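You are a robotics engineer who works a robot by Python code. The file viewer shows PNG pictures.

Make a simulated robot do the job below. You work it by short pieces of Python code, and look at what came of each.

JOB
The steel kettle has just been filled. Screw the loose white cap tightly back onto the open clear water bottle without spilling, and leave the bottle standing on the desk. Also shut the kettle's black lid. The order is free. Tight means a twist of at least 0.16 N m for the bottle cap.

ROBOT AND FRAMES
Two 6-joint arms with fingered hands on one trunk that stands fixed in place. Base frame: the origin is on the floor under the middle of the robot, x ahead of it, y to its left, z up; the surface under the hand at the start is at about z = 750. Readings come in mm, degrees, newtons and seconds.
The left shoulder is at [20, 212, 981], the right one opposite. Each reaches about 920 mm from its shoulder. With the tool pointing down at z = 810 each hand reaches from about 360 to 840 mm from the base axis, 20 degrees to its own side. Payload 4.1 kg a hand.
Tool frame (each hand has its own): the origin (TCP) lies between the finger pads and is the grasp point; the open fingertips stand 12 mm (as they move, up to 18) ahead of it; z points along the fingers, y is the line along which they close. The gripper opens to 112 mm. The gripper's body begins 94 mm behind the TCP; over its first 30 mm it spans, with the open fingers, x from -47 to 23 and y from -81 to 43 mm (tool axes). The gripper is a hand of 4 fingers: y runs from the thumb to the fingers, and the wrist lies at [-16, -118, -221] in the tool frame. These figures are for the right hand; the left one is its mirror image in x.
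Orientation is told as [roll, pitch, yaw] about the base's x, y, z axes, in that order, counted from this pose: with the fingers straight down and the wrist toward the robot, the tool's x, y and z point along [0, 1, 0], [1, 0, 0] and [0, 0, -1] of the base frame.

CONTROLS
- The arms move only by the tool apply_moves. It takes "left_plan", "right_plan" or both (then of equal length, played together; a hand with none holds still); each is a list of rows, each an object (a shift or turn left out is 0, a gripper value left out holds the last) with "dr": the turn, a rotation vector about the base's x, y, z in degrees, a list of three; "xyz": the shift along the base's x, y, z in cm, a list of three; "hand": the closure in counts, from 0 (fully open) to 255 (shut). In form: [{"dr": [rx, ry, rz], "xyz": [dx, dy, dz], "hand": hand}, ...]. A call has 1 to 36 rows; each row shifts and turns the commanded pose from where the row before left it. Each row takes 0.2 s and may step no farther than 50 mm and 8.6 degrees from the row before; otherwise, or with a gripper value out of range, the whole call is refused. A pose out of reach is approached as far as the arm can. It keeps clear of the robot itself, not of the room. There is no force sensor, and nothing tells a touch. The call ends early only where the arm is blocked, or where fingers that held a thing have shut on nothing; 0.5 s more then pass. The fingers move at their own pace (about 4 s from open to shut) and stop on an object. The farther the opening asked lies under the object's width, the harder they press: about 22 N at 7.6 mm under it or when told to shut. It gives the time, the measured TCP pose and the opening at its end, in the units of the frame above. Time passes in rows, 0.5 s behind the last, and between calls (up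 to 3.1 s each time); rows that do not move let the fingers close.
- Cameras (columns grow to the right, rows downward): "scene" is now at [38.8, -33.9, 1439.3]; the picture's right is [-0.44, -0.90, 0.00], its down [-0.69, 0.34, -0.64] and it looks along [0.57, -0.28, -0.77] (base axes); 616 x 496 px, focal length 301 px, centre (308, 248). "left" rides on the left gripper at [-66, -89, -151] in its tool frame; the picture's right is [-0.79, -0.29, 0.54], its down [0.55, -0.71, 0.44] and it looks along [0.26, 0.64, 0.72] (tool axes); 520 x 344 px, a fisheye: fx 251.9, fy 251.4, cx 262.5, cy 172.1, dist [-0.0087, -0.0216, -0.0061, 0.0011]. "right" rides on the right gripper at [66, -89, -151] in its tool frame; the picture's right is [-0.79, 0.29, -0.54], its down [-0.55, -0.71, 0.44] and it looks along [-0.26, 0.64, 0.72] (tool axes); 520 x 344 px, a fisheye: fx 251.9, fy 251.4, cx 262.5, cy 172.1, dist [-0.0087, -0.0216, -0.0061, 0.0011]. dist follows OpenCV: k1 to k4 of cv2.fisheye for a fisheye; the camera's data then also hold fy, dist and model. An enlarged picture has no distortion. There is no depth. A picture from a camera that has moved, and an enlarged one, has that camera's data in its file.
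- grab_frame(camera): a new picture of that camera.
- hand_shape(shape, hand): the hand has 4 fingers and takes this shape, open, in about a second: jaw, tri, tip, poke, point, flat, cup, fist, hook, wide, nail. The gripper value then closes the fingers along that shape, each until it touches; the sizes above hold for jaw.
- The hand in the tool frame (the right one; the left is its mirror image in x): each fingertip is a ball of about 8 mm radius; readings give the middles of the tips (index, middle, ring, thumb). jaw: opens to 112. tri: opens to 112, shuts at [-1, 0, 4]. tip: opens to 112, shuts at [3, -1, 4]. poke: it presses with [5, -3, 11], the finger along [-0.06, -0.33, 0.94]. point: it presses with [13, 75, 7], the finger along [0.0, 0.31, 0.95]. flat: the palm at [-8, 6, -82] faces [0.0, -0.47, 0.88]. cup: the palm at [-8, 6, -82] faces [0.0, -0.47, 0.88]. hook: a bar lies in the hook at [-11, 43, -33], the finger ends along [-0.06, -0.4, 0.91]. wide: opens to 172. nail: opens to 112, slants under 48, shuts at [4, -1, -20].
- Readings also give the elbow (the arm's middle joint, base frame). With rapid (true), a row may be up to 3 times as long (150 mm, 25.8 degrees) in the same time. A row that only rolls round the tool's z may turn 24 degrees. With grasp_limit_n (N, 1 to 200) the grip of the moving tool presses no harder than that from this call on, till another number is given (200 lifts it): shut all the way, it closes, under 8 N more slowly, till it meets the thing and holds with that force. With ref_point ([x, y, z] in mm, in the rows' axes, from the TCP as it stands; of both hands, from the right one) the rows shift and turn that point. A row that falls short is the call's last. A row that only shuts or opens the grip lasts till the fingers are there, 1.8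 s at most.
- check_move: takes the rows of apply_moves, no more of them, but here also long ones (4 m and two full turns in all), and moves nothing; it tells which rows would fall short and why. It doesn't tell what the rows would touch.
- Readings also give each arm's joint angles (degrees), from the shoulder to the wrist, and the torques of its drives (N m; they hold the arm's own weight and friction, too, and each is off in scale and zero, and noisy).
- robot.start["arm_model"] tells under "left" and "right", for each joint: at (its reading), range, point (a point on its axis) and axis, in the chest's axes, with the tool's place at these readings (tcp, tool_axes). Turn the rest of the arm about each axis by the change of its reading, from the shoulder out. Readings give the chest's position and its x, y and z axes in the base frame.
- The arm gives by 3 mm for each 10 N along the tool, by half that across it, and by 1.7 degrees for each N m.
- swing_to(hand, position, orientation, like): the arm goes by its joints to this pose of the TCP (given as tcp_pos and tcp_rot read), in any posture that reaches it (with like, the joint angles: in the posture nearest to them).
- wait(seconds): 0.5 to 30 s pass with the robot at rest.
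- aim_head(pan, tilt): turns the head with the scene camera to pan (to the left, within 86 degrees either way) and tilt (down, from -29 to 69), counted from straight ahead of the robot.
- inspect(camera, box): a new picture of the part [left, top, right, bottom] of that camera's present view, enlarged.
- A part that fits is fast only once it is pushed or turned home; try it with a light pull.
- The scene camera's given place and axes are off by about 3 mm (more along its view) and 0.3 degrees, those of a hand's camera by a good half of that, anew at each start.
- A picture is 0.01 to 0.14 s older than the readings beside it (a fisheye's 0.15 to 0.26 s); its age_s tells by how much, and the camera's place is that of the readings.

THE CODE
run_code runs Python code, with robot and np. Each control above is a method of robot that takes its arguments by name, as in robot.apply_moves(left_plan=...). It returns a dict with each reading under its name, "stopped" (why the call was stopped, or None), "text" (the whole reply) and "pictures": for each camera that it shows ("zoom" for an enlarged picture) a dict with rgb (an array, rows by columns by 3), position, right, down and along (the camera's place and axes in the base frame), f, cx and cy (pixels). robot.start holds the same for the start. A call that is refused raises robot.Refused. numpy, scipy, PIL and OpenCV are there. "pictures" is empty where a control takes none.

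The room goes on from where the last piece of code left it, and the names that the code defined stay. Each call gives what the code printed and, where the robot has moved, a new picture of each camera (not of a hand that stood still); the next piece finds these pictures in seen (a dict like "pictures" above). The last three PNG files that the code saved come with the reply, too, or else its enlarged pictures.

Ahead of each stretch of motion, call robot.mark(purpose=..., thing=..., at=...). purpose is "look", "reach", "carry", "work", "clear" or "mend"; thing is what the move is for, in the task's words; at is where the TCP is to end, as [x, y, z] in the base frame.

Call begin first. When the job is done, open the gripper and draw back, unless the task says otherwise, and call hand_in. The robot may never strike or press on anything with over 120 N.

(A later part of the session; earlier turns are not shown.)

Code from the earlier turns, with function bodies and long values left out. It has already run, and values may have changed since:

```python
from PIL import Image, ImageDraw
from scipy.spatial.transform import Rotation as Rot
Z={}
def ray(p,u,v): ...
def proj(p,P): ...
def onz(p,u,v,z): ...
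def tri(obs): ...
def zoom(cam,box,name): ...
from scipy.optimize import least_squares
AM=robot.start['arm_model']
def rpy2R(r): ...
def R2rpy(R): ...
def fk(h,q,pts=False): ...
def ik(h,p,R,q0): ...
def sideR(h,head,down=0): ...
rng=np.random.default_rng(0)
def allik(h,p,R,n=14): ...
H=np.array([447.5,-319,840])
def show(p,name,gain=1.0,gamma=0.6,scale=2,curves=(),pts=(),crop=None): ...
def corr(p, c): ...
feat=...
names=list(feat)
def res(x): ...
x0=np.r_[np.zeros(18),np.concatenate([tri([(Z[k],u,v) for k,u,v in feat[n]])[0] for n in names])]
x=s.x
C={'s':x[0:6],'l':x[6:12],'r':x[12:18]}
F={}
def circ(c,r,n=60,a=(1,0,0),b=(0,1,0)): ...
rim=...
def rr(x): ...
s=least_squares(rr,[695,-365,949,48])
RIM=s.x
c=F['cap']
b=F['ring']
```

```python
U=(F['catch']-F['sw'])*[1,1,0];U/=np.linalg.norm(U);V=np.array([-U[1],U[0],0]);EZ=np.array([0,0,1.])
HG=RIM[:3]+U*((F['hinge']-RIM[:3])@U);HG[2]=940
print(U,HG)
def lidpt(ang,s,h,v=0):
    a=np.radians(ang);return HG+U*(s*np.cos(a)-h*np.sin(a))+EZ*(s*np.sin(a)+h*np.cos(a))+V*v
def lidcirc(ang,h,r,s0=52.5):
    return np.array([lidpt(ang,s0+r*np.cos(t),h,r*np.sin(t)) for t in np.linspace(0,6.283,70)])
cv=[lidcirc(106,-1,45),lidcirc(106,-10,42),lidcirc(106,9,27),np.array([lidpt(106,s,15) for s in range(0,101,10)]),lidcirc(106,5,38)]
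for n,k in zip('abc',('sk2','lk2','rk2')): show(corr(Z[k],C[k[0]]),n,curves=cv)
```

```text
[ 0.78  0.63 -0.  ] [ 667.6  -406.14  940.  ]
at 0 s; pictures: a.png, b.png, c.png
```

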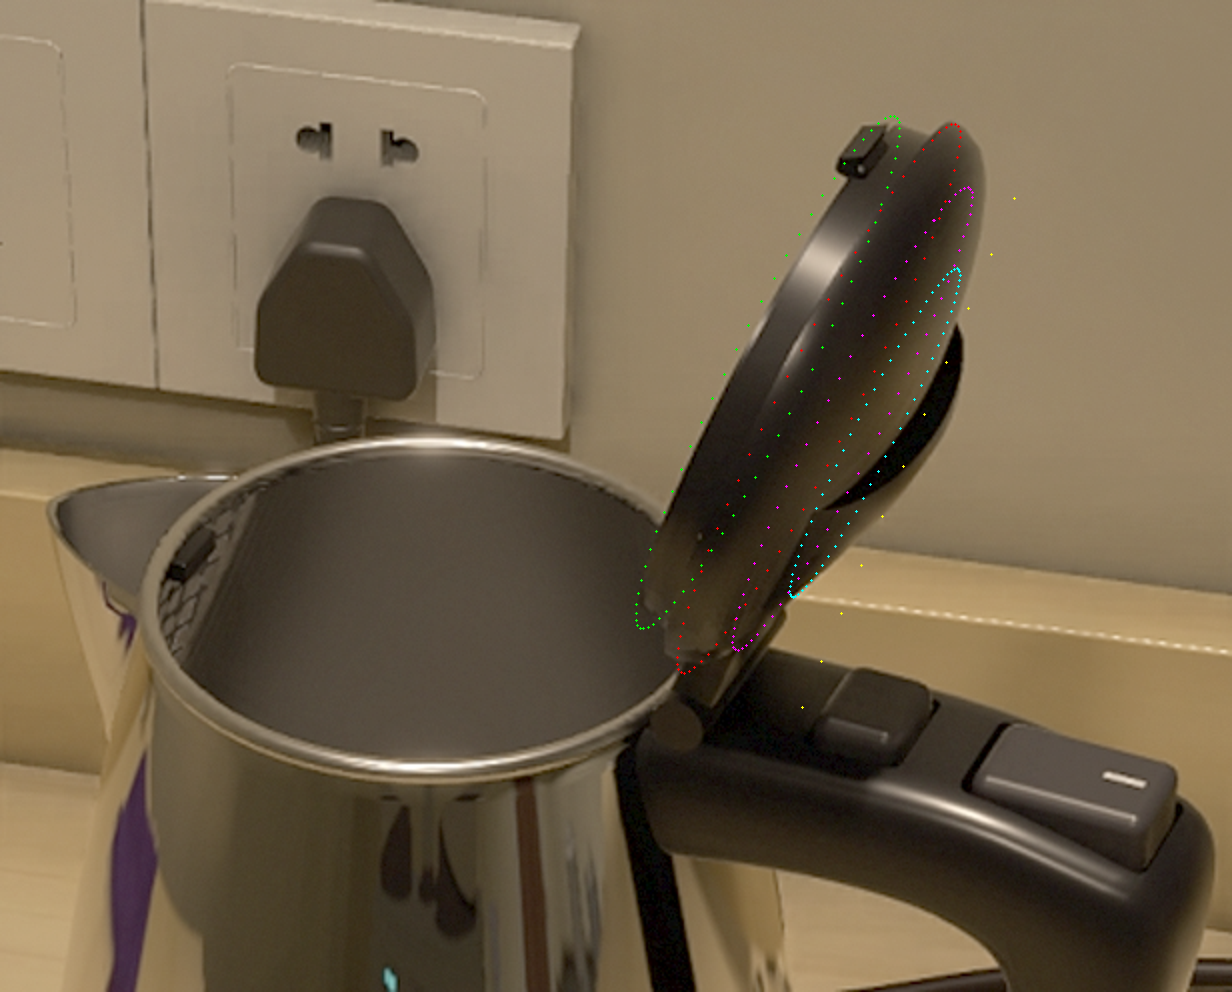

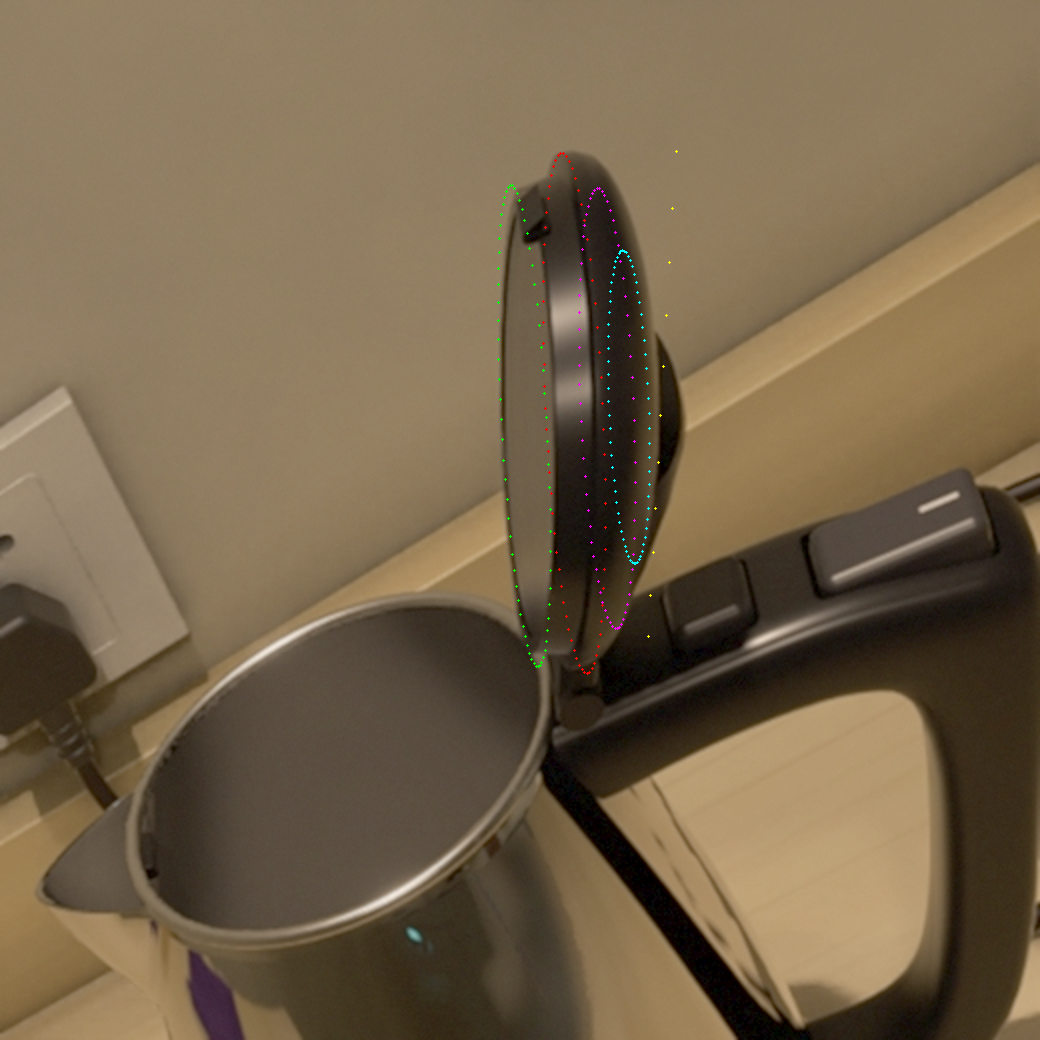

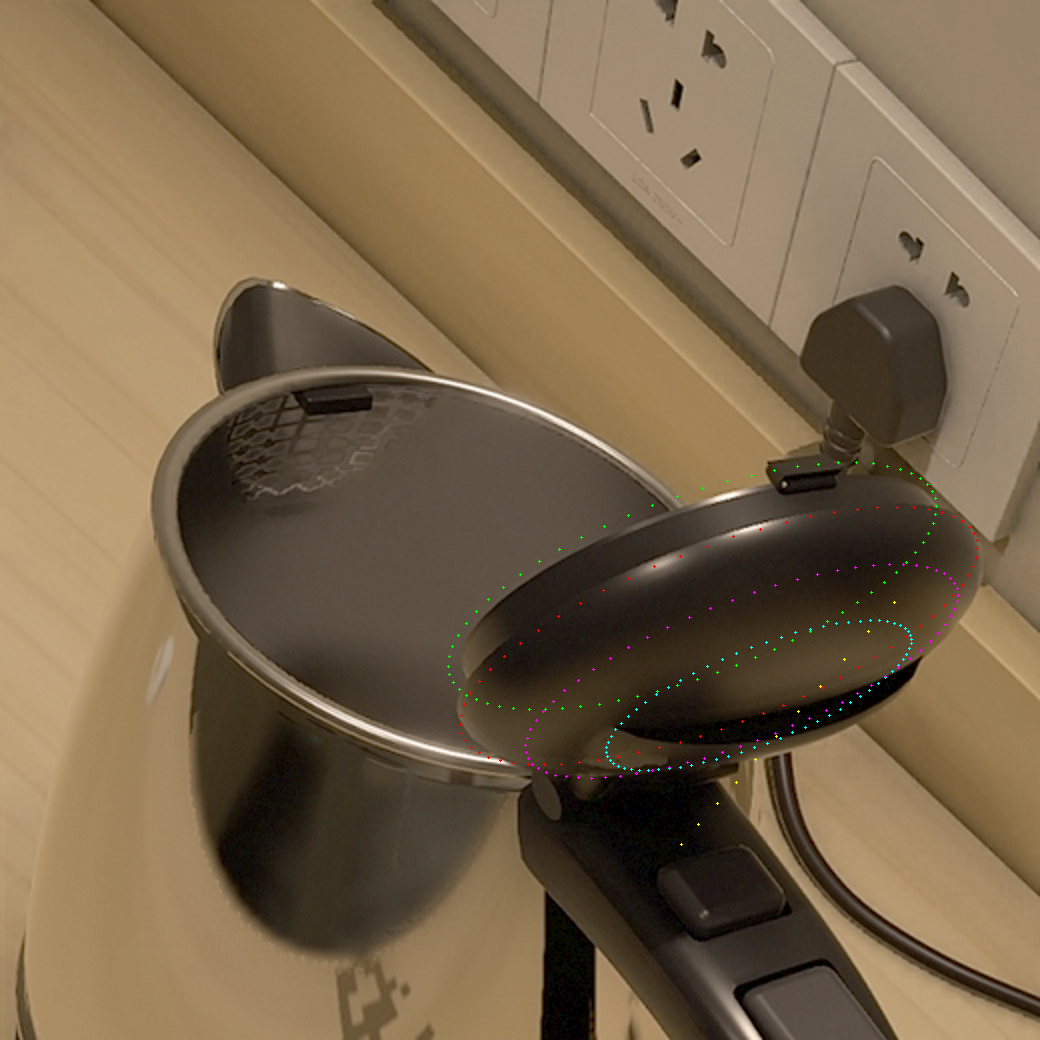

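```python
S=dict(robot.start)
CMD={h:[np.array(S[h+'_tcp_pos'],float),rpy2R(S[h+'_tcp_rot'])] for h in ('left','right')}
def upd(r,hs=('left','right')):
    S.update({k:v for k,v in r.items() if k!='pictures'})
    print('t',r.get('time'),'stopped',r.get('stopped'))
    for h in hs:
        for k in ('tcp_pos','tcp_rot','grip_width','fingertips','joint angles','joint torques'):
            print(' ',h,k,r.get(h+'_'+k))
    return r
print(lidpt(105,82,35))
robot.mark(purpose='reach',thing="kettle's black lid",at=[float(v) for v in lidpt(105,82,35)+[0,0,3]])
r=upd(robot.hand_shape(shape='poke',hand='right'),['right'])
print(r['text'])
```

```text
[ 624.75 -440.67 1010.15]
t 1.6 stopped None
  right tcp_pos [432.3, -491.8, 1112.4]
  right tcp_rot [0.0, 0.0, -27.7]
  right grip_width 0.1
  right fingertips [[6.4, 4.6, 5.2], [-11.1, -12.4, -30.0], [-27.3, -18.0, -36.7], [15.0, -0.1, -39.6]]
  right joint angles [10.0, -1.6, 0.0, 98.1, -37.0, 46.5, 28.5]
  right joint torques [-2.0, -8.31, -0.16, -6.24, -1.4, -1.12, 0.01]
time: 1.6
left_tcp_pos: [458.9, -61.4, 1166.3]
left_tcp_rot: [0.0, 0.0, -27.6]
left_grip_width: 111.8
left_shape: jaw
left_fingertips: [[-12.1, 63.2, 4.4], [10.7, 64.2, 3.4], [33.7, 63.6, 0.3], [0.1, -63.6, 2.0]]
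left_joint angles: [-50.5, 24.0, 0.0, 82.0, -30.1, 56.5, 29.9]
left_joint torques: [-1.91, -11.53, 1.2, -6.87, -1.43, -0.82, 0.07]
left_elbow: [134.7, 188.3, 1333.4]
right_tcp_pos: [432.3, -491.8, 1112.4]
right_tcp_rot: [0.0, 0.0, -27.7]
right_grip_width: 0.1
right_shape: poke
right_fingertips: [[6.4, 4.6, 5.2], [-11.1, -12.4, -30.0], [-27.3, -18.0, -36.7], [15.0, -0.1, -39.6]]
right_joint angles: [10.0, -1.6, 0.0, 98.1, -37.0, 46.5, 28.5]
right_joint torques: [-2.0, -8.31, -0.16, -6.24, -1.4, -1.12, 0.01]
right_elbow: [47.6, -340.8, 1330.3]
chest position: [0.3, 0.0, 980.1]
chest axes: [[1.0, 0.0, 0.0], [0.0, 1.0, 0.0], [0.0, 0.0, 1.0]]
head pan, tilt: [-26.3, 50.3]
at 2 s; pictures: scene, right
```

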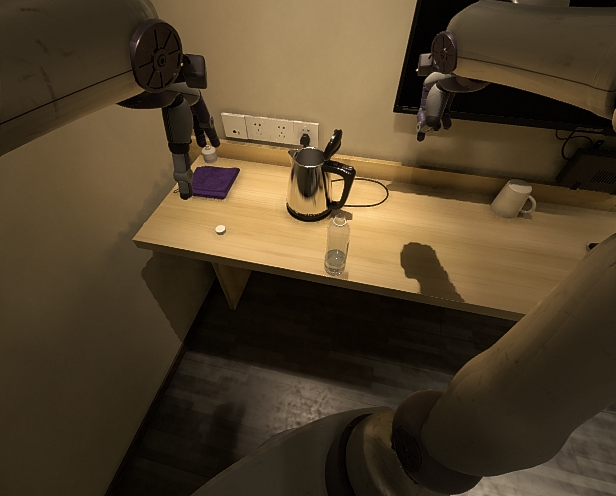

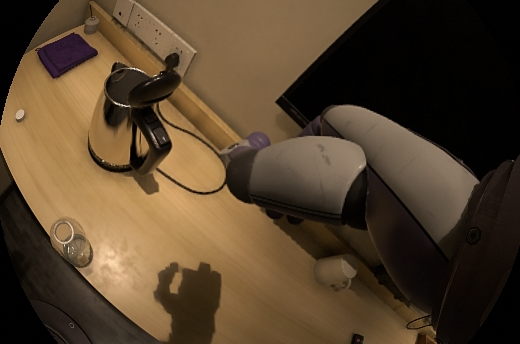

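```python
from scipy.spatial.transform import Slerp
def rows(h,W):
    p,R=CMD[h];out=[]
    for w in W:
        row={'xyz':[float(v) for v in (np.array(w[0])-p)/10],'dr':[float(v) for v in Rot.from_matrix(w[1]@R.T).as_rotvec(degrees=True)]}
        if len(w)>2 and w[2] is not None: row['hand']=int(w[2])
        out.append(row);p,R=np.array(w[0],float),w[1]
    return out
def plans(left,right):
    return {h+'_plan':rows(h,W) for h,W in (('left',left),('right',right)) if W is not None}
def chk(left=None,right=None):
    pl=plans(left,right)
    for k,v in pl.items(): print(k,len(v),'steps',[round(10*np.linalg.norm(r['xyz'])) for r in v],'max turn',max(np.linalg.norm(r['dr']) for r in v))
    print(robot.check_move(**pl)['text'])
def go(left=None,right=None,**kw):
    r=robot.apply_moves(**plans(left,right),**kw)
    hs=[]
    for h,W in (('left',left),('right',right)):
        if W is not None: CMD[h]=[np.array(W[-1][0],float),W[-1][1]];hs.append(h);print('cmd',h,CMD[h][0],R2rpy(CMD[h][1]))
    if r.get('stopped'): print(r['text'])
    return upd(r,hs)
def bez(P,t):
    P=[np.array(p,float) for p in P]
    while len(P)>1: P=[(1-t)*a+t*b for a,b in zip(P,P[1:])]
    return P[0]
def along(P,fr):
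    ts=np.linspace(0,1,400);X=np.array([bez(P,t) for t in ts]);L=np.r_[0,np.cumsum(np.linalg.norm(np.diff(X,axis=0),axis=1))]
    return [bez(P,np.interp(f*L[-1],L,ts)) for f in fr]
def prof(w): w=np.array(w,float);return np.cumsum(w)/w.sum()
def slerp(Ra,Rb,t): return Slerp([0,1],Rot.from_matrix([Ra,Rb]))(float(np.clip(t,0,1))).as_matrix()
Rk=rpy2R([0,0,-22]);tipo=np.array([6.4,4.6,5.2])
T=lambda P:P-Rk@tipo
p0=CMD['right'][0];p1=T(lidpt(110,81,18.5))
fr=prof([12,24,32,34,34,30,24,18,14])
W=[(p,slerp(CMD['right'][1],Rk,f)) for p,f in zip(along([p0,p0+[70,0,-50],p1-U*70-EZ*5,p1],fr),fr)]
NR=len(W)
for a in (102,93,83,72,61,50,39,29,20,13,8,4,1.5,0,-1.5): W.append((T(lidpt(a,81,18.5)),Rk))
for w in W: print(w[0])
chk(right=W)
```

```text
[ 442.47 -491.73 1105.12]
[ 462.8  -491.13 1090.57]
[ 490.06 -489.12 1071.49]
[ 519.49 -484.93 1052.24]
[ 549.61 -477.76 1035.07]
[ 576.73 -468.02 1023.05]
[ 598.39 -457.28 1016.8 ]
[ 614.16 -447.37 1014.76]
[ 625.83 -438.64 1014.99]
[ 633.73 -432.27 1020.58]
[ 643.25 -424.6  1025.12]
[ 654.33 -415.68 1027.85]
[ 666.73 -405.69 1027.95]
[ 678.92 -395.87 1025.01]
[ 690.45 -386.58 1019.14]
[ 700.9  -378.17 1010.55]
[ 709.13 -371.54 1000.65]
[ 715.29 -366.57  990.29]
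[ 719.16 -363.45  981.45]
[ 721.4  -361.65  974.79]
[ 722.86 -360.47  969.31]
[ 723.62 -359.86  965.81]
[ 724.02 -359.54  963.7 ]
[ 724.37 -359.25  961.57]
right_plan 24 steps [13, 25, 33, 35, 35, 31, 25, 19, 15, 12, 13, 14, 16, 16, 16, 16, 14, 13, 10, 7, 6, 4, 2, 2] max turn 0.8729729729729836
every row is in reach
right fingertips at the last pose, as now bent (base frame): [[732.0, -356.0, 957.0], [708.0, -365.0, 993.0], [698.0, -378.0, 998.0], [730.0, -346.0, 1002.0]]
at 2 s; pictures: scene
```

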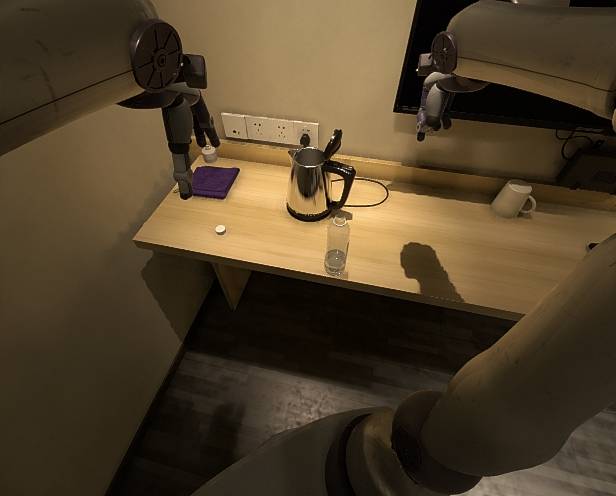

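```python
L3=lambda p:[float(round(v,1)) for v in p]
robot.mark(purpose='reach',thing="kettle's black lid",at=L3(W[NR-1][0]))
r=go(right=W[:NR])
def zoom(cam,box,name='z'):
    Z[name]=robot.inspect(camera=cam,box=[int(round(b)) for b in box])['pictures']['zoom']
    return corr(Z[name],C[cam[0]])
def tips(h): return np.array(S[h+'_tcp_pos'])+np.array(S[h+'_fingertips'])@rpy2R(S[h+'_tcp_rot']).T
show(zoom('scene',[280,100,380,190]),'a',pts=tips('right'),scale=1)
show(zoom('left',[295,10,395,110]),'b',pts=tips('right'),scale=1)
```

```text
cmd right [ 625.83 -438.64 1014.99] [  0.   0. -22.]
t 3.9 stopped None
  right tcp_pos [626.7, -439.4, 1014.4]
  right tcp_rot [-0.2, 0.3, -22.2]
  right grip_width 0.1
  right fingertips [[5.7, -0.5, 3.1], [-10.8, -16.0, -35.2], [-27.4, -21.3, -45.0], [7.1, -3.7, -45.6]]
  right joint angles [5.8, 28.1, 0.0, 78.1, -42.0, 40.2, 34.7]
  right joint torques [-4.28, -15.51, -0.14, -6.04, -1.48, -1.32, 0.07]
at 4 s; pictures: scene, right, a.png, b.png
```

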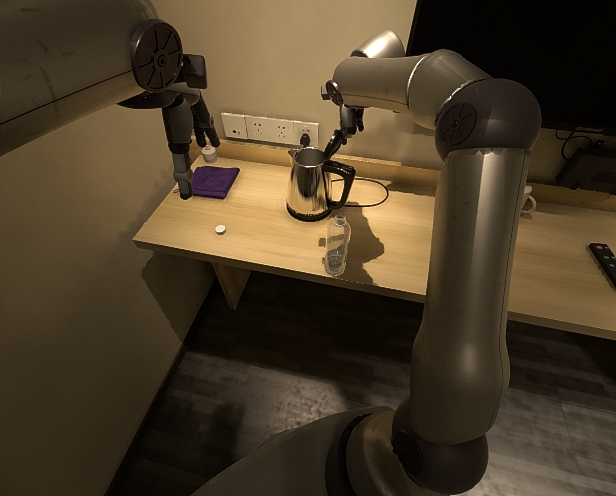

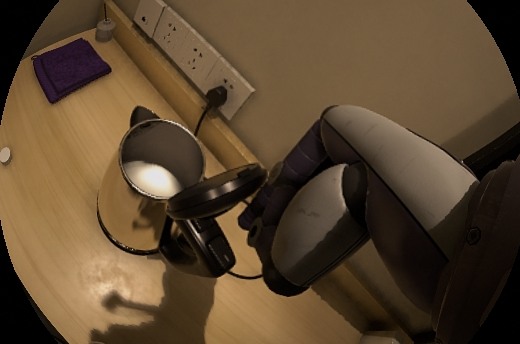

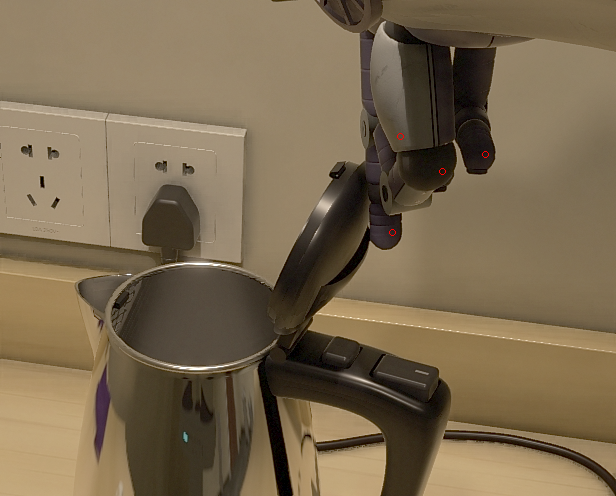

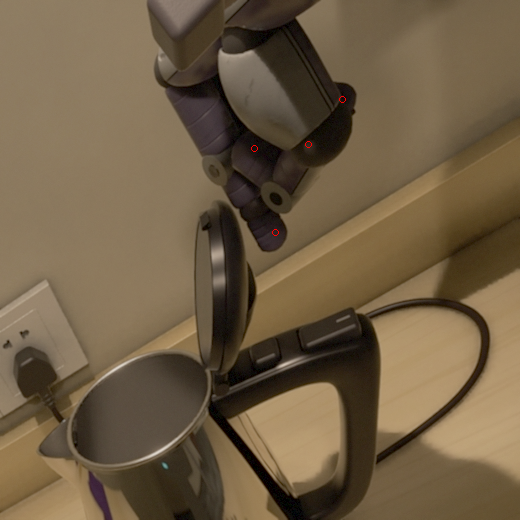

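```python
ps=zoom('scene',[280,100,380,190],'s_tip1');pl=zoom('left',[295,10,395,110],'l_tip1')
Pt,e=tri([(ps,385.5,232.5),(pl,272,236.5)]);TIP1=tips('right')[0];off=TIP1-Pt;print(Pt,e,TIP1,off)
off=np.clip(off,-4,4)*0.7
tipo=np.array([5.7,-0.5,3.1])
W=[(T(lidpt(a,81,18.5))+off,Rk) for a in (103,94,84,73,62,51,40,30,21,14,8.5,4.5,1.5,-0.5,-2)]
robot.mark(purpose='work',thing="kettle's black lid",at=L3(W[-1][0]))
r=go(right=W)
show(zoom('scene',[275,115,365,195]),'a',pts=tips('right'),scale=1)
show(zoom('left',[295,45,375,120]),'b',pts=tips('right'),scale=1)
```

```text
[ 627.59 -429.34 1012.79] [0.1, 0.1] [ 628.37 -433.94 1011.28] [ 0.78 -4.6  -1.5 ]
cmd right [ 730.02 -363.23  957.71] [  0.   0. -22.]
t 7.6 stopped None
  right tcp_pos [730.5, -363.1, 961.5]
  right tcp_rot [-0.1, -0.2, -21.8]
  right grip_width 0.1
  right fingertips [[5.9, -2.5, 3.2], [-10.8, -16.0, -35.2], [-27.4, -21.3, -45.0], [7.1, -3.7, -45.6]]
  right joint angles [0.1, 48.6, 0.0, 54.7, -42.7, 45.5, 37.4]
  right joint torques [-4.15, -15.45, -0.17, -4.24, -0.92, -0.23, -0.12]
at 8 s; pictures: scene, right, a.png, b.png
```

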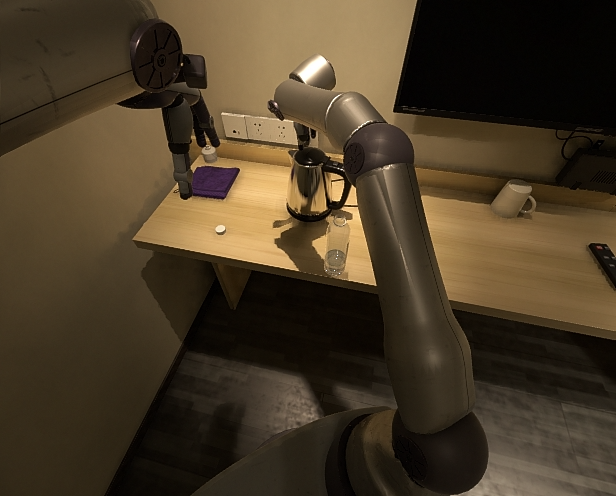

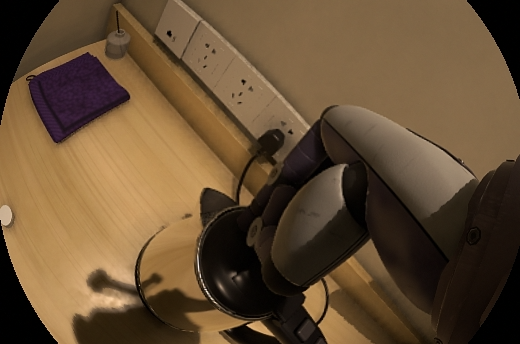

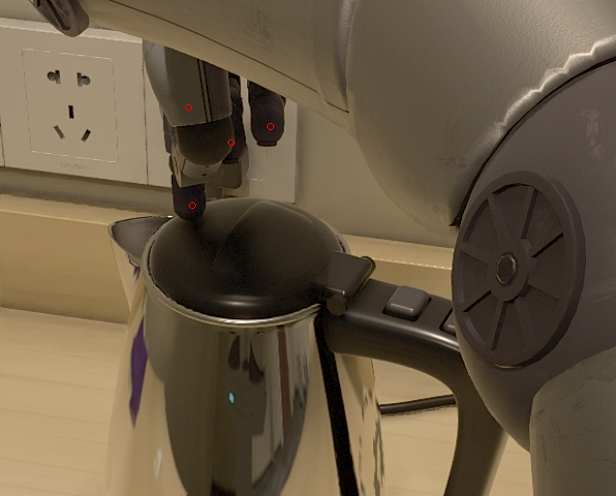

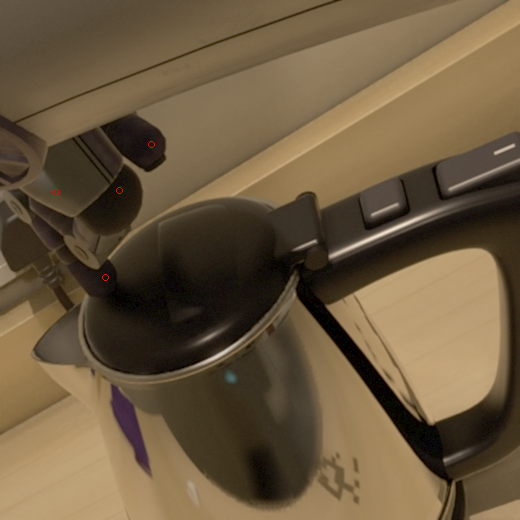

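```python
show(zoom('scene',[286,138,330,174]),'a',scale=2,gamma=0.5,curves=[lidcirc(0,-1,45)[::2]])
show(zoom('left',[300,60,352,102]),'b',scale=2,gamma=0.5,curves=[lidcirc(0,-1,45)[::2]])
show(zoom('right',[180,180,300,330]),'c',scale=2,gamma=0.5)
```

```text
at 8 s; pictures: a.png, b.png, c.png
```

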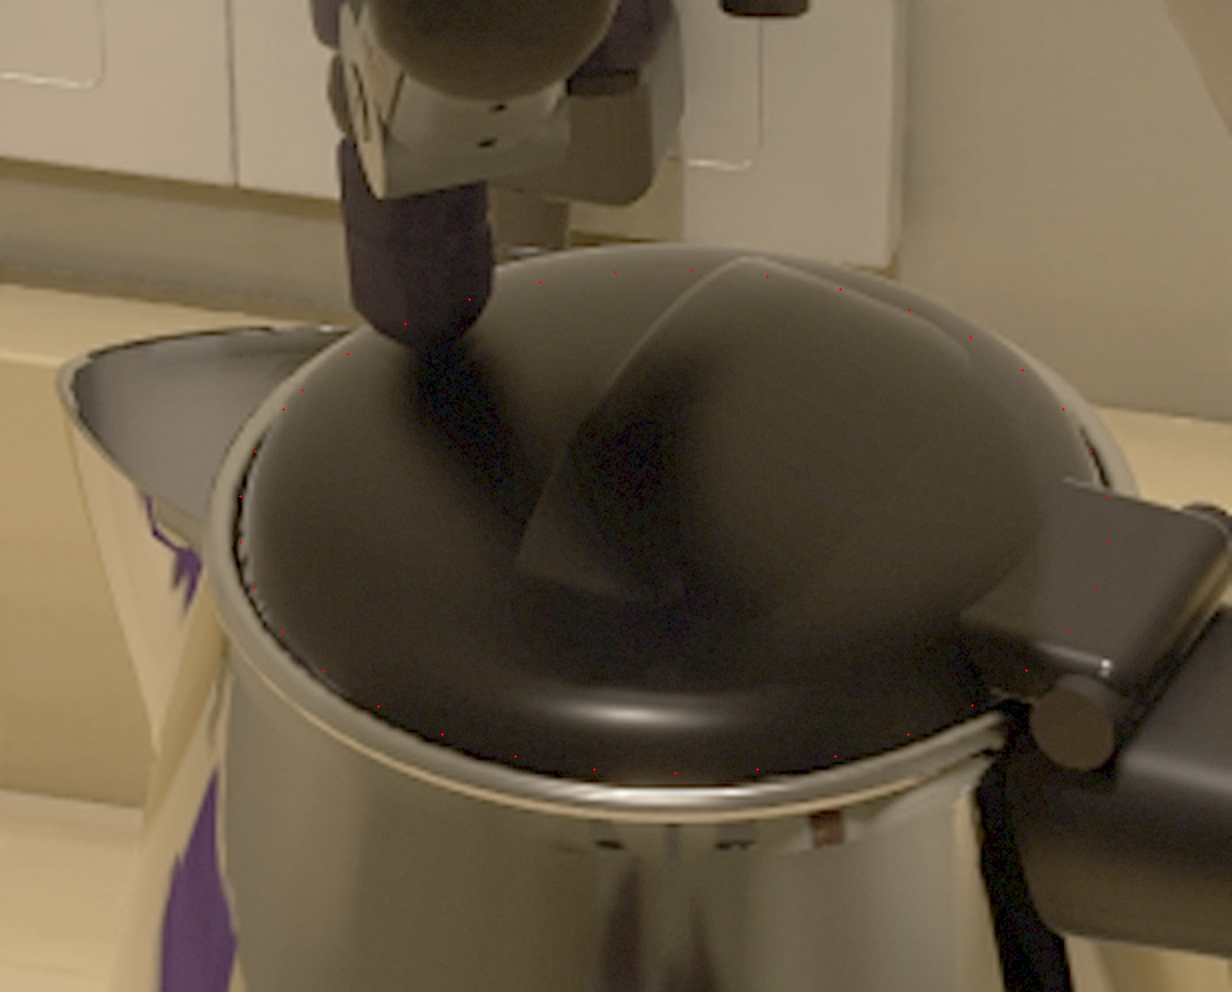

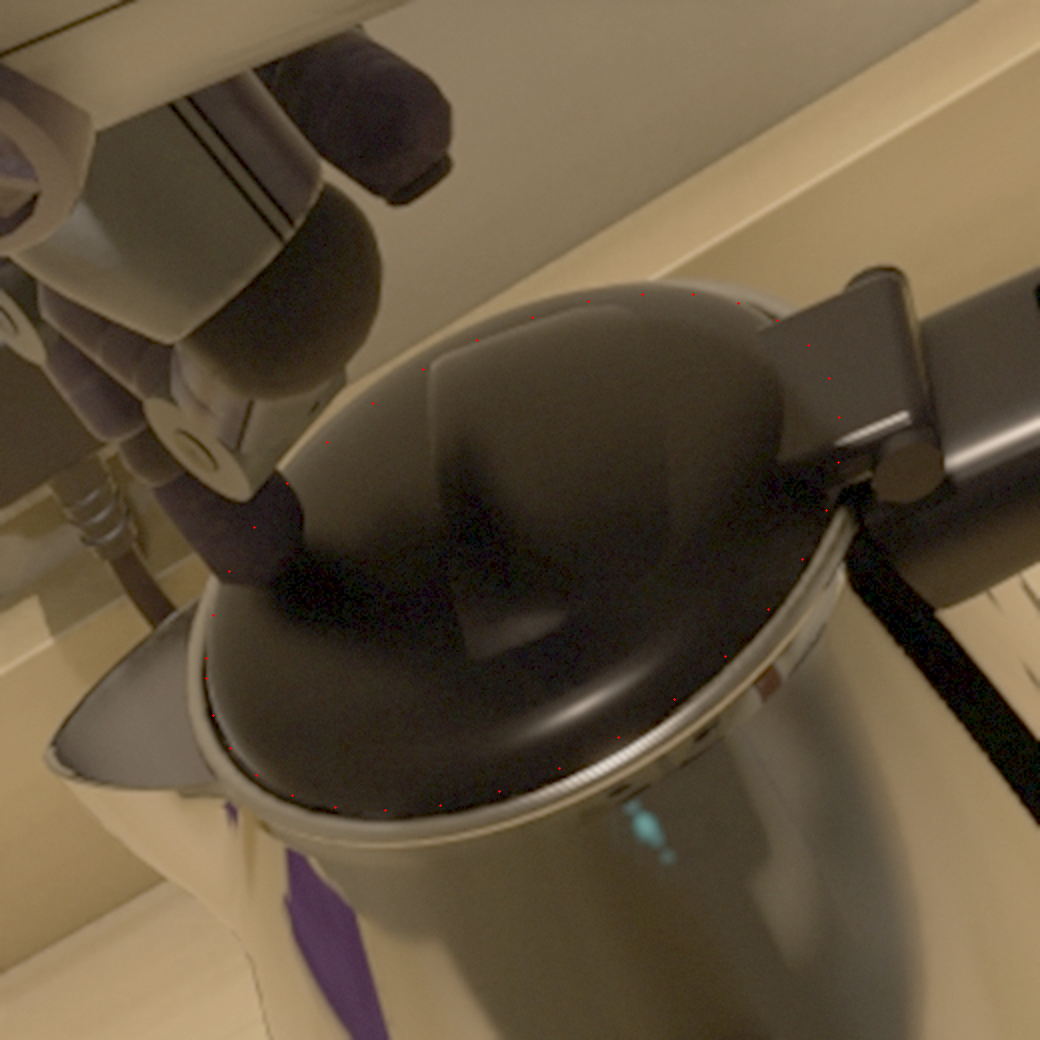

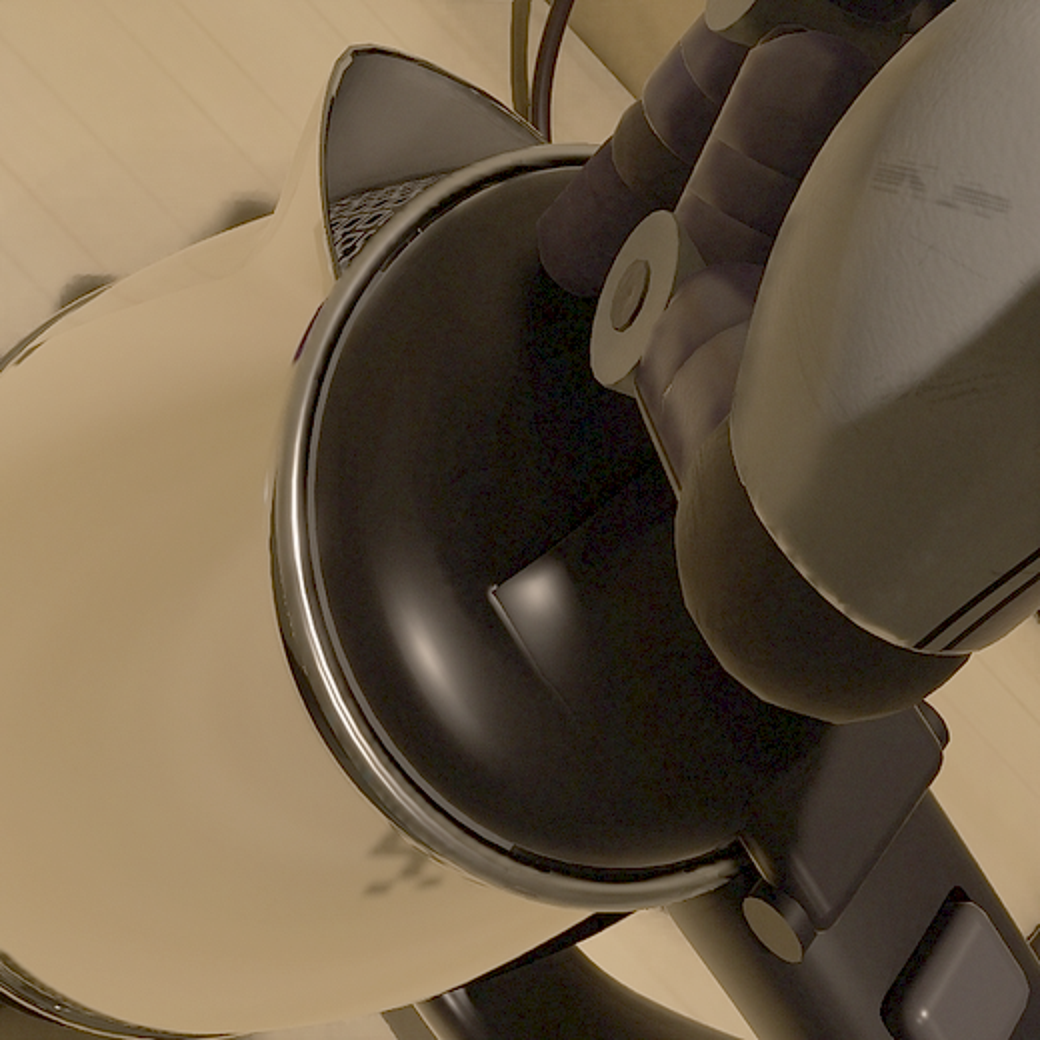

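```python
p0=CMD['right'][0]
W=[(p0+d,Rk) for d in np.array([[0,0,7],[-2,-2,20],[-10,-9,35],[-22,-19,44]])]
robot.mark(purpose='clear',thing="kettle's black lid",at=L3(W[-1][0]))
r=go(right=W)
show(zoom('scene',[286,138,330,174]),'a',scale=1,gamma=0.5,curves=[lidcirc(0,-1,45)[::2]])
show(zoom('left',[300,60,352,102]),'b',scale=1,gamma=0.5,curves=[lidcirc(0,-1,45)[::2]])
```

```text
cmd right [ 708.02 -382.23 1001.71] [  0.   0. -22.]
t 8.9 stopped None
  right tcp_pos [708.3, -382.7, 1002.7]
  right tcp_rot [-0.1, 0.0, -21.8]
  right grip_width 0.1
  right fingertips [[5.2, -0.7, 2.7], [-10.8, -16.0, -35.2], [-27.4, -21.3, -45.0], [7.1, -3.7, -45.6]]
  right joint angles [0.2, 43.4, 0.0, 55.9, -40.1, 48.6, 33.5]
  right joint torques [-5.29, -17.21, -0.12, -6.51, -1.46, -1.09, -0.04]
at 9 s; pictures: scene, right, a.png, b.png
```

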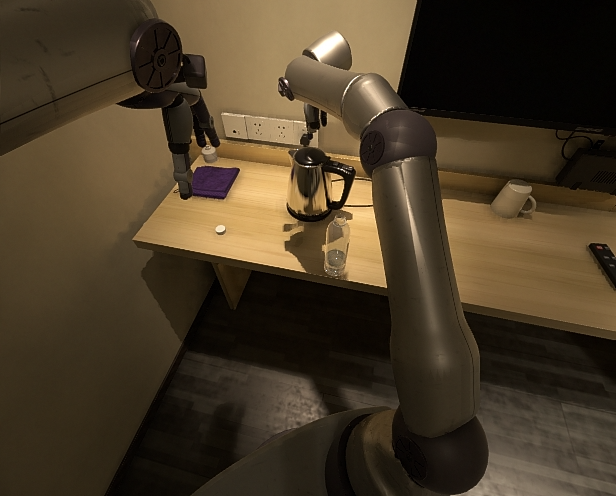

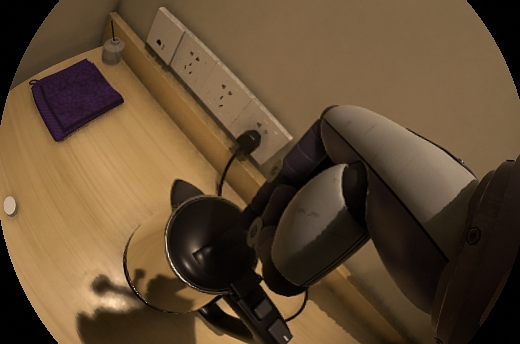

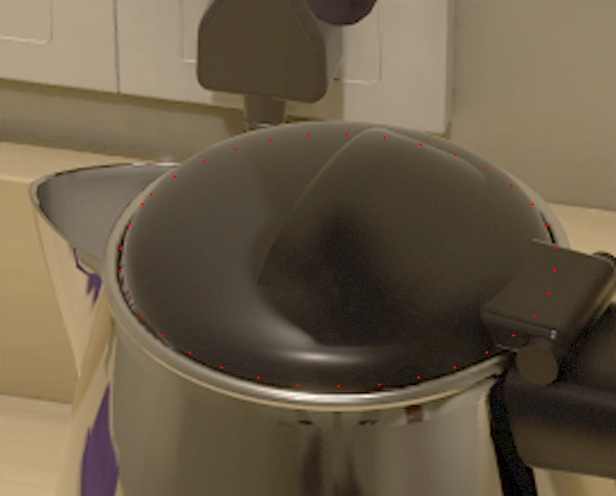

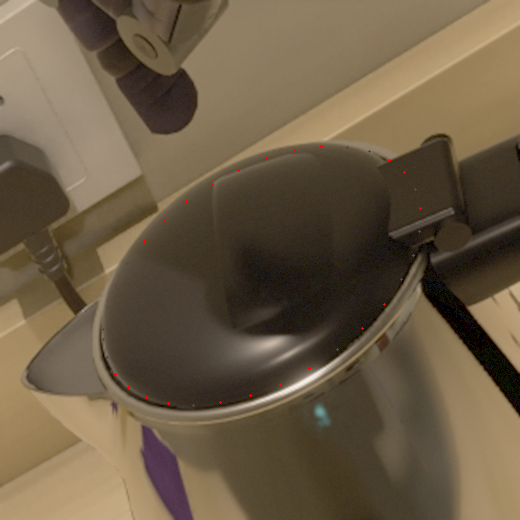

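```python
robot.mark(purpose='reach',thing="white cap",at=[728.5,-76.4,768])
r=upd(robot.hand_shape(shape='tri',hand='left'),['left'])
show(zoom('scene',[130,70,260,210]),'a',scale=1,gamma=0.5,pts=tips('left'))
```

```text
t 9.8 stopped None
  left tcp_pos [458.9, -61.4, 1166.3]
  left tcp_rot [0.0, 0.0, -27.6]
  left grip_width 111.7
  left fingertips [[-12.1, 63.2, 4.4], [10.7, 64.2, 3.4], [27.0, -18.5, -37.5], [0.1, -63.6, 2.0]]
  left joint angles [-50.5, 24.0, 0.0, 82.0, -30.1, 56.5, 30.0]
  left joint torques [-1.88, -11.56, 1.27, -7.1, -1.36, -0.79, 0.03]
at 10 s; pictures: scene, a.png
```

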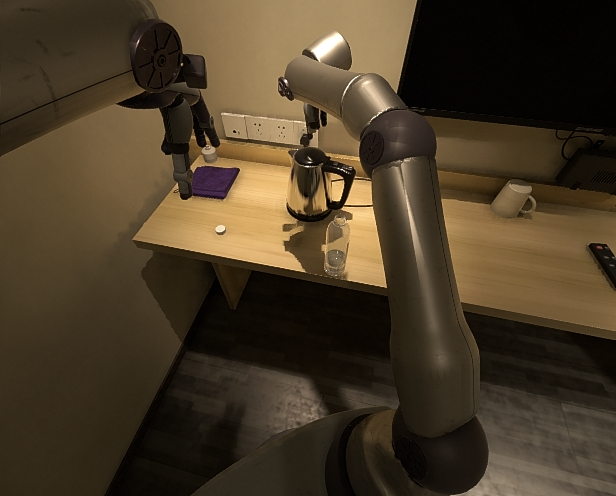

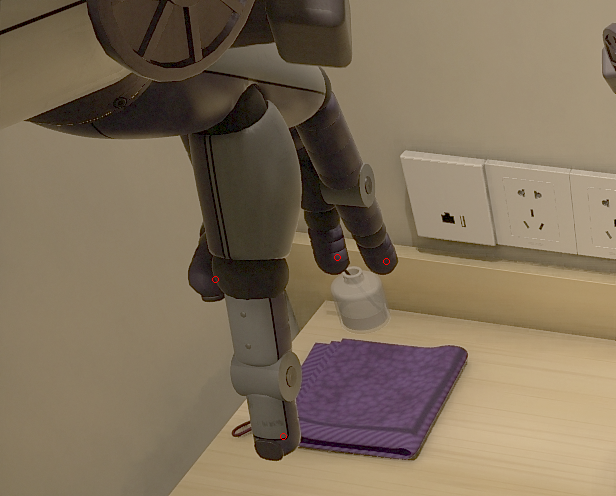

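```python
Z['s_tip2']=Z['z'];TIP2=tips('left')
known=[('s_tip1',385.5,232.5,TIP1,1.2),('l_tip1',272,236.5,TIP1,1.2),('s_tip2',379,260,TIP2[0],1.5),('s_tip2',331,258,TIP2[1],1.5),('s_tip2',277,441,TIP2[3],1.5)]
def res2(x):
    Cc={'s':x[0:6],'l':x[6:12],'r':x[12:18]};r=[res(x)]
    for k,u,v,P,sg in known:
        o,d=ray(corr(Z[k],Cc[k[0]]),u,v);r.append(np.cross(P-o,d)/sg)
    return np.concatenate(r)
s=least_squares(res2,x0);x=s.x
C={'s':x[0:6],'l':x[6:12],'r':x[12:18]};print(C,s.cost)
for i,n in enumerate(names): F[n]=x[18+3*i:21+3*i];print(n,F[n])
robot.mark(purpose='reach',thing="clear water bottle",at=L3([F['ring'][0],F['ring'][1],875]))
r=upd(robot.hand_shape(shape='jaw',hand='right'),['right'])
```

```text
{'s': array([-0.13,  0.08,  0.12,  2.71, -1.15,  8.34]), 'l': array([ 0.13, -0.07,  0.01,  0.63,  0.56, -0.06]), 'r': array([-0.2 ,  0.05, -0.05,  2.23,  0.56, -0.54])} 14.003737402072677
hinge [ 654.   -393.34  941.51]
tab [ 651.23 -418.4  1035.63]
catch [ 739.6  -347.13  936.9 ]
sw [ 610.79 -450.66  940.39]
btn [ 643.74 -423.78  942.8 ]
sock [ 886.87 -497.29  833.7 ]
ring [ 447.28 -320.9   939.39]
cap [726.18 -79.27 763.4 ]
t 10.7 stopped None
  right tcp_pos [708.4, -382.4, 1002.6]
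  right tcp_rot [-0.1, 0.0, -21.8]
  right grip_width 106.2
  right fingertips [[11.5, 62.4, 4.8], [-10.5, 60.6, 5.3], [-33.7, 51.6, 1.9], [0.0, -60.3, 3.0]]
  right joint angles [0.2, 43.4, 0.0, 55.7, -40.0, 48.7, 33.5]
  right joint torques [-5.25, -17.79, -0.08, -6.14, -1.65, -1.35, 0.04]
at 11 s; pictures: scene, right
```

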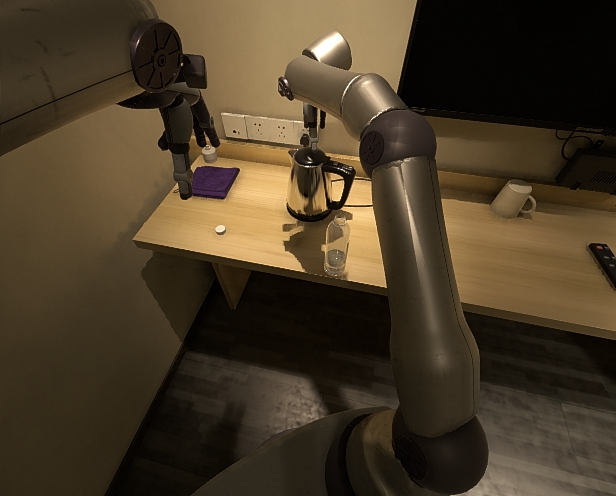

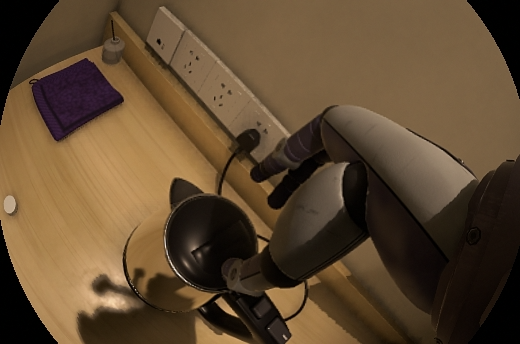

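```python
BX=np.array([F['ring'][0],F['ring'][1],0.])
Rb=sideR('right',85,0);HZ=878
pre=BX+EZ*HZ-Rb[:,2]*62
p0=CMD['right'][0]
n=22
fr=prof([8,16,22,25,26,26,26,26,25,24,23,22,21,20,19,18,17,16,15,13,11,8])
frr=prof([3,6,8,8,8,8,8,8,8,8,8,8,8,8,8,8,8,7,6,4,2,1])
print(np.degrees(Rot.from_matrix(Rb@Rk.T).magnitude()))
WR=[(p,slerp(Rk,Rb,f),0) for p,f in zip(along([p0,[560,-470,1040],pre-Rb[:,2]*130+EZ*10,pre],fr),frr)]
handpts=np.array([[x_,y_,z_] for x_ in (-52,26) for y_ in (50,81) for z_ in (12,-40,-90,-140)]+[[x_,y_,z_] for x_ in (-15,20) for y_ in (-55,-75) for z_ in (12,-40,-90)]+[[66,-89,-151],[-16,-118,-221],[-12,0,-82]],float)
def segd(P,a,b):
    a=np.array(a,float);b=np.array(b,float);t=np.clip((P-a)@(b-a)/((b-a)@(b-a)),0,1);return np.linalg.norm(P-a-t[:,None]*(b-a),axis=1)
q=S['right_joint angles']
for p,R,_ in WR:
    q,e=ik('right',p,R,q);P=p+handpts@R.T;J=fk('right',q,True)[2]
    print(p.round(0),q.round(0),round(e,1),'bottle',round(segd(P,BX+EZ*750,BX+EZ*925).min()-30),'handle',round(segd(P,[660,-412,930],[605,-457,925]).min()-20),'wrist',J[5].round(0))
Rc=rpy2R([0,0,-12]);hov=np.array([F['cap'][0],F['cap'][1],805]);l0=CMD['left'][0]
WL=[(p,slerp(CMD['left'][1],Rc,f),round(140*min(1,f*1.2))) for p,f in zip(along([l0,l0+[150,0,-90],hov+[-10,0,140],hov],fr),fr)]
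q=S['left_joint angles']
for p,R,_ in WL[::3]:
    q,e=ik('left',p,R,q);print(p.round(0),q.round(0),round(e,1))
print(ik('left',hov-EZ*40,Rc,q))
chk(WL,WR)
```

```text
91.25187613815316
[ 702. -386. 1003.] [  1.  42.   0.  57. -38.  48.  32.] 0.0 bottle 168 handle 51 wrist [ 585. -364. 1224.]
[ 690. -393. 1005.] [  3.  39.   0.  60. -32.  46.  29.] 0.0 bottle 160 handle 53 wrist [ 569. -386. 1226.]
[ 673. -402. 1007.] [  5.  36.   0.  62. -24.  44.  24.] 0.0 bottle 149 handle 57 wrist [ 548. -415. 1225.]
[ 653. -413. 1008.] [  8.  33.   0.  65. -15.  42.  17.] 0.0 bottle 138 handle 61 wrist [ 524. -445. 1221.]
[ 633. -423. 1006.] [12. 30.  0. 67. -5. 42.  9.] 0.0 bottle 126 handle 54 wrist [ 500. -474. 1214.]
[ 612. -433. 1002.] [16. 29.  0. 68.  5. 43.  1.] 0.0 bottle 114 handle 45 wrist [ 476. -503. 1202.]
[ 592. -442.  997.] [21. 27.  0. 69. 15. 45. -8.] 0.0 bottle 104 handle 34 wrist [ 453. -529. 1187.]
[ 571. -450.  989.] [ 25.  27.   0.  70.  24.  48. -15.] 0.0 bottle 96 handle 26 wrist [ 430. -554. 1169.]
[ 552. -456.  980.] [ 30.  27.   0.  71.  33.  52. -22.] 0.0 bottle 90 handle 27 wrist [ 409. -577. 1148.]
[ 534. -461.  970.] [ 34.  27.   0.  71.  40.  56. -28.] 0.0 bottle 86 handle 29 wrist [ 389. -596. 1125.]
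[ 517. -464.  959.] [ 39.  28.   0.  72.  46.  60. -33.] 0.0 bottle 84 handle 21 wrist [ 371. -613. 1099.]
[ 501. -465.  948.] [ 42.  30.   0.  73.  51.  64. -37.] 0.0 bottle 85 handle 17 wrist [ 354. -627. 1072.]
[ 487. -464.  936.] [ 46.  32.   0.  74.  55.  68. -41.] 0.0 bottle 85 handle 20 wrist [ 340. -637. 1043.]
[ 474. -460.  924.] [ 48.  34.   0.  75.  59.  72. -44.] 0.0 bottle 84 handle 29 wrist [ 327. -643. 1014.]
[ 463. -454.  913.] [ 50.  36.   0.  76.  62.  75. -46.] 0.0 bottle 82 handle 39 wrist [ 317. -646.  984.]
[ 454. -445.  903.] [ 52.  39.   0.  77.  64.  78. -48.] 0.0 bottle 80 handle 50 wrist [ 310. -644.  955.]
[ 448. -435.  894.] [ 53.  41.   0.  79.  67.  81. -50.] 0.0 bottle 75 handle 60 wrist [ 305. -639.  927.]
[ 444. -423.  888.] [ 53.  44.   0.  80.  69.  84. -52.] 0.0 bottle 69 handle 65 wrist [ 303. -630.  903.]
[ 442. -411.  883.] [ 54.  45.   0.  81.  71.  85. -53.] 0.0 bottle 62 handle 67 wrist [ 302. -620.  884.]
[ 441. -399.  880.] [ 53.  47.   0.  83.  72.  86. -55.] 0.0 bottle 53 handle 69 wrist [ 303. -609.  871.]
[ 441. -390.  879.] [ 53.  47.   0.  84.  73.  86. -56.] 0.0 bottle 46 handle 71 wrist [ 304. -600.  865.]
[ 442. -383.  878.] [ 52.  47.   0.  85.  73.  86. -57.] 0.0 bottle 41 handle 73 wrist [ 305. -593.  861.]
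[ 466.  -61. 1162.] [-50.  25.   0.  82. -30.  56.  30.] 0.0
[ 523.  -62. 1123.] [-45.  31.   0.  78. -31.  52.  29.] 0.0
[ 588.  -66. 1068.] [-39.  41.   0.  72. -33.  47.  29.] 0.0
[ 643.  -70. 1007.] [-35.  50.   0.  65. -35.  44.  31.] 0.0
[683. -74. 947.] [-32.  59.   0.  58. -37.  41.  33.] 0.0
[708. -77. 890.] [-30.  67.   0.  54. -40.  38.  36.] 0.0
[722. -79. 840.] [-28.  72.   0.  52. -44.  35.  40.] 0.0
[726. -79. 805.] [-27.  75.   0.  52. -48.  33.  45.] 0.0
(array([-25.03,  77.74,   0.  ,  54.41, -54.89,  28.52,  51.47]), 1.4268505158258828e-12)
left_plan 22 steps [9, 17, 24, 27, 28, 28, 28, 28, 27, 26, 25, 24, 23, 22, 21, 20, 19, 17, 16, 14, 12, 9] max turn 0.9498829039812773
right_plan 22 steps [7, 14, 20, 22, 23, 23, 23, 23, 22, 21, 20, 20, 19, 18, 17, 16, 15, 14, 13, 12, 10, 7] max turn 4.899429591310255
every row is in reach
left fingertips at the last pose, as now bent (base frame): [[786.0, -104.0, 801.0], [792.0, -82.0, 801.0], [712.0, -49.0, 850.0], [664.0, -66.0, 803.0]]
right fingertips at the last pose, as now bent (base frame): [[504.0, -384.0, 891.0], [502.0, -383.0, 867.0], [495.0, -385.0, 845.0], [383.0, -375.0, 878.0]]
at 11 s; pictures: scene
```

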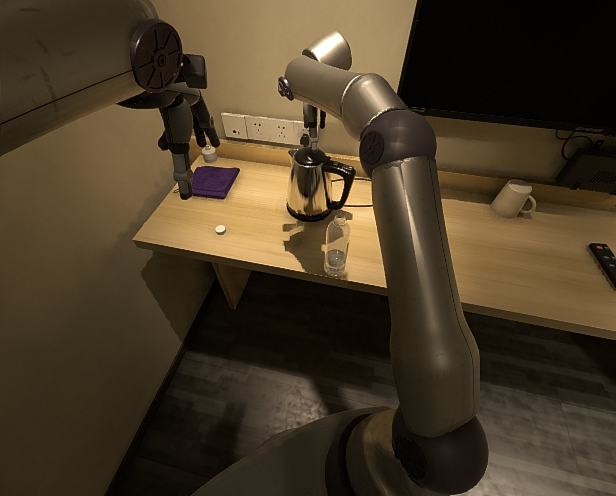

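```python
WR=[(p,slerp(Rk,Rb,f),0) for p,f in zip(along([p0,[505,-450,1075],pre-Rb[:,2]*130+EZ*20,pre],fr),frr)]
q=S['right_joint angles'];cl=[]
for p,R,_ in WR:
    q,e=ik('right',p,R,q);P=p+handpts@R.T
    cl.append([e,segd(P,BX+EZ*750,BX+EZ*925).min()-30,segd(P,[660,-412,930],[605,-457,925]).min()-20])
cl=np.array(cl);print(cl[:,0].max(),cl.min(0))
txt=robot.check_move(**plans(WL,WR))['text'];print(txt[:60])
assert cl[:,1:].min()>35 and 'every row is in reach' in txt
robot.mark(purpose='reach',thing="clear water bottle and white cap",at=L3(pre))
r=go(WL,WR)
def zat(cam,P,half,name='z'):
    g=robot.grab_frame(camera=cam)['pictures'][cam];u,v=proj(g,P)[0];H_,W_=g['rgb'].shape[:2]
    return zoom(cam,[max(0,u-half),max(0,v-half),min(W_,u+half),min(H_,v+half)],name)
c=F['cap'];b=F['ring']
show(zat('left',c,45,'lc2'),'a',curves=[circ(c,15),circ(c-EZ*13.5,15)],pts=tips('left'))
show(zat('right',b,40,'rb2'),'b',curves=[circ(b,15),circ(b+EZ*12,12.5)])
show(zat('right',BX+EZ*870,120,'rb3'),'c',curves=[circ(BX+EZ*z_,30) for z_ in (780,840,890)],pts=tips('right'))
```

```text
2.310776308960306e-11 [ 0.   40.71 26.68]
every row is in reach
left fingertips at the last pose, as n
Traceback (most recent call last):
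  File "code19", line 9, in <module>
    assert cl[:,1:].min()>35 and 'every row is in reach' in txt
           ^^^^^^^^^^^^^^^^^^^^^^^^^^^^^^^^^^^^^^^^^^^^^^^^^^^^
AssertionError
at 11 s; pictures: scene
```

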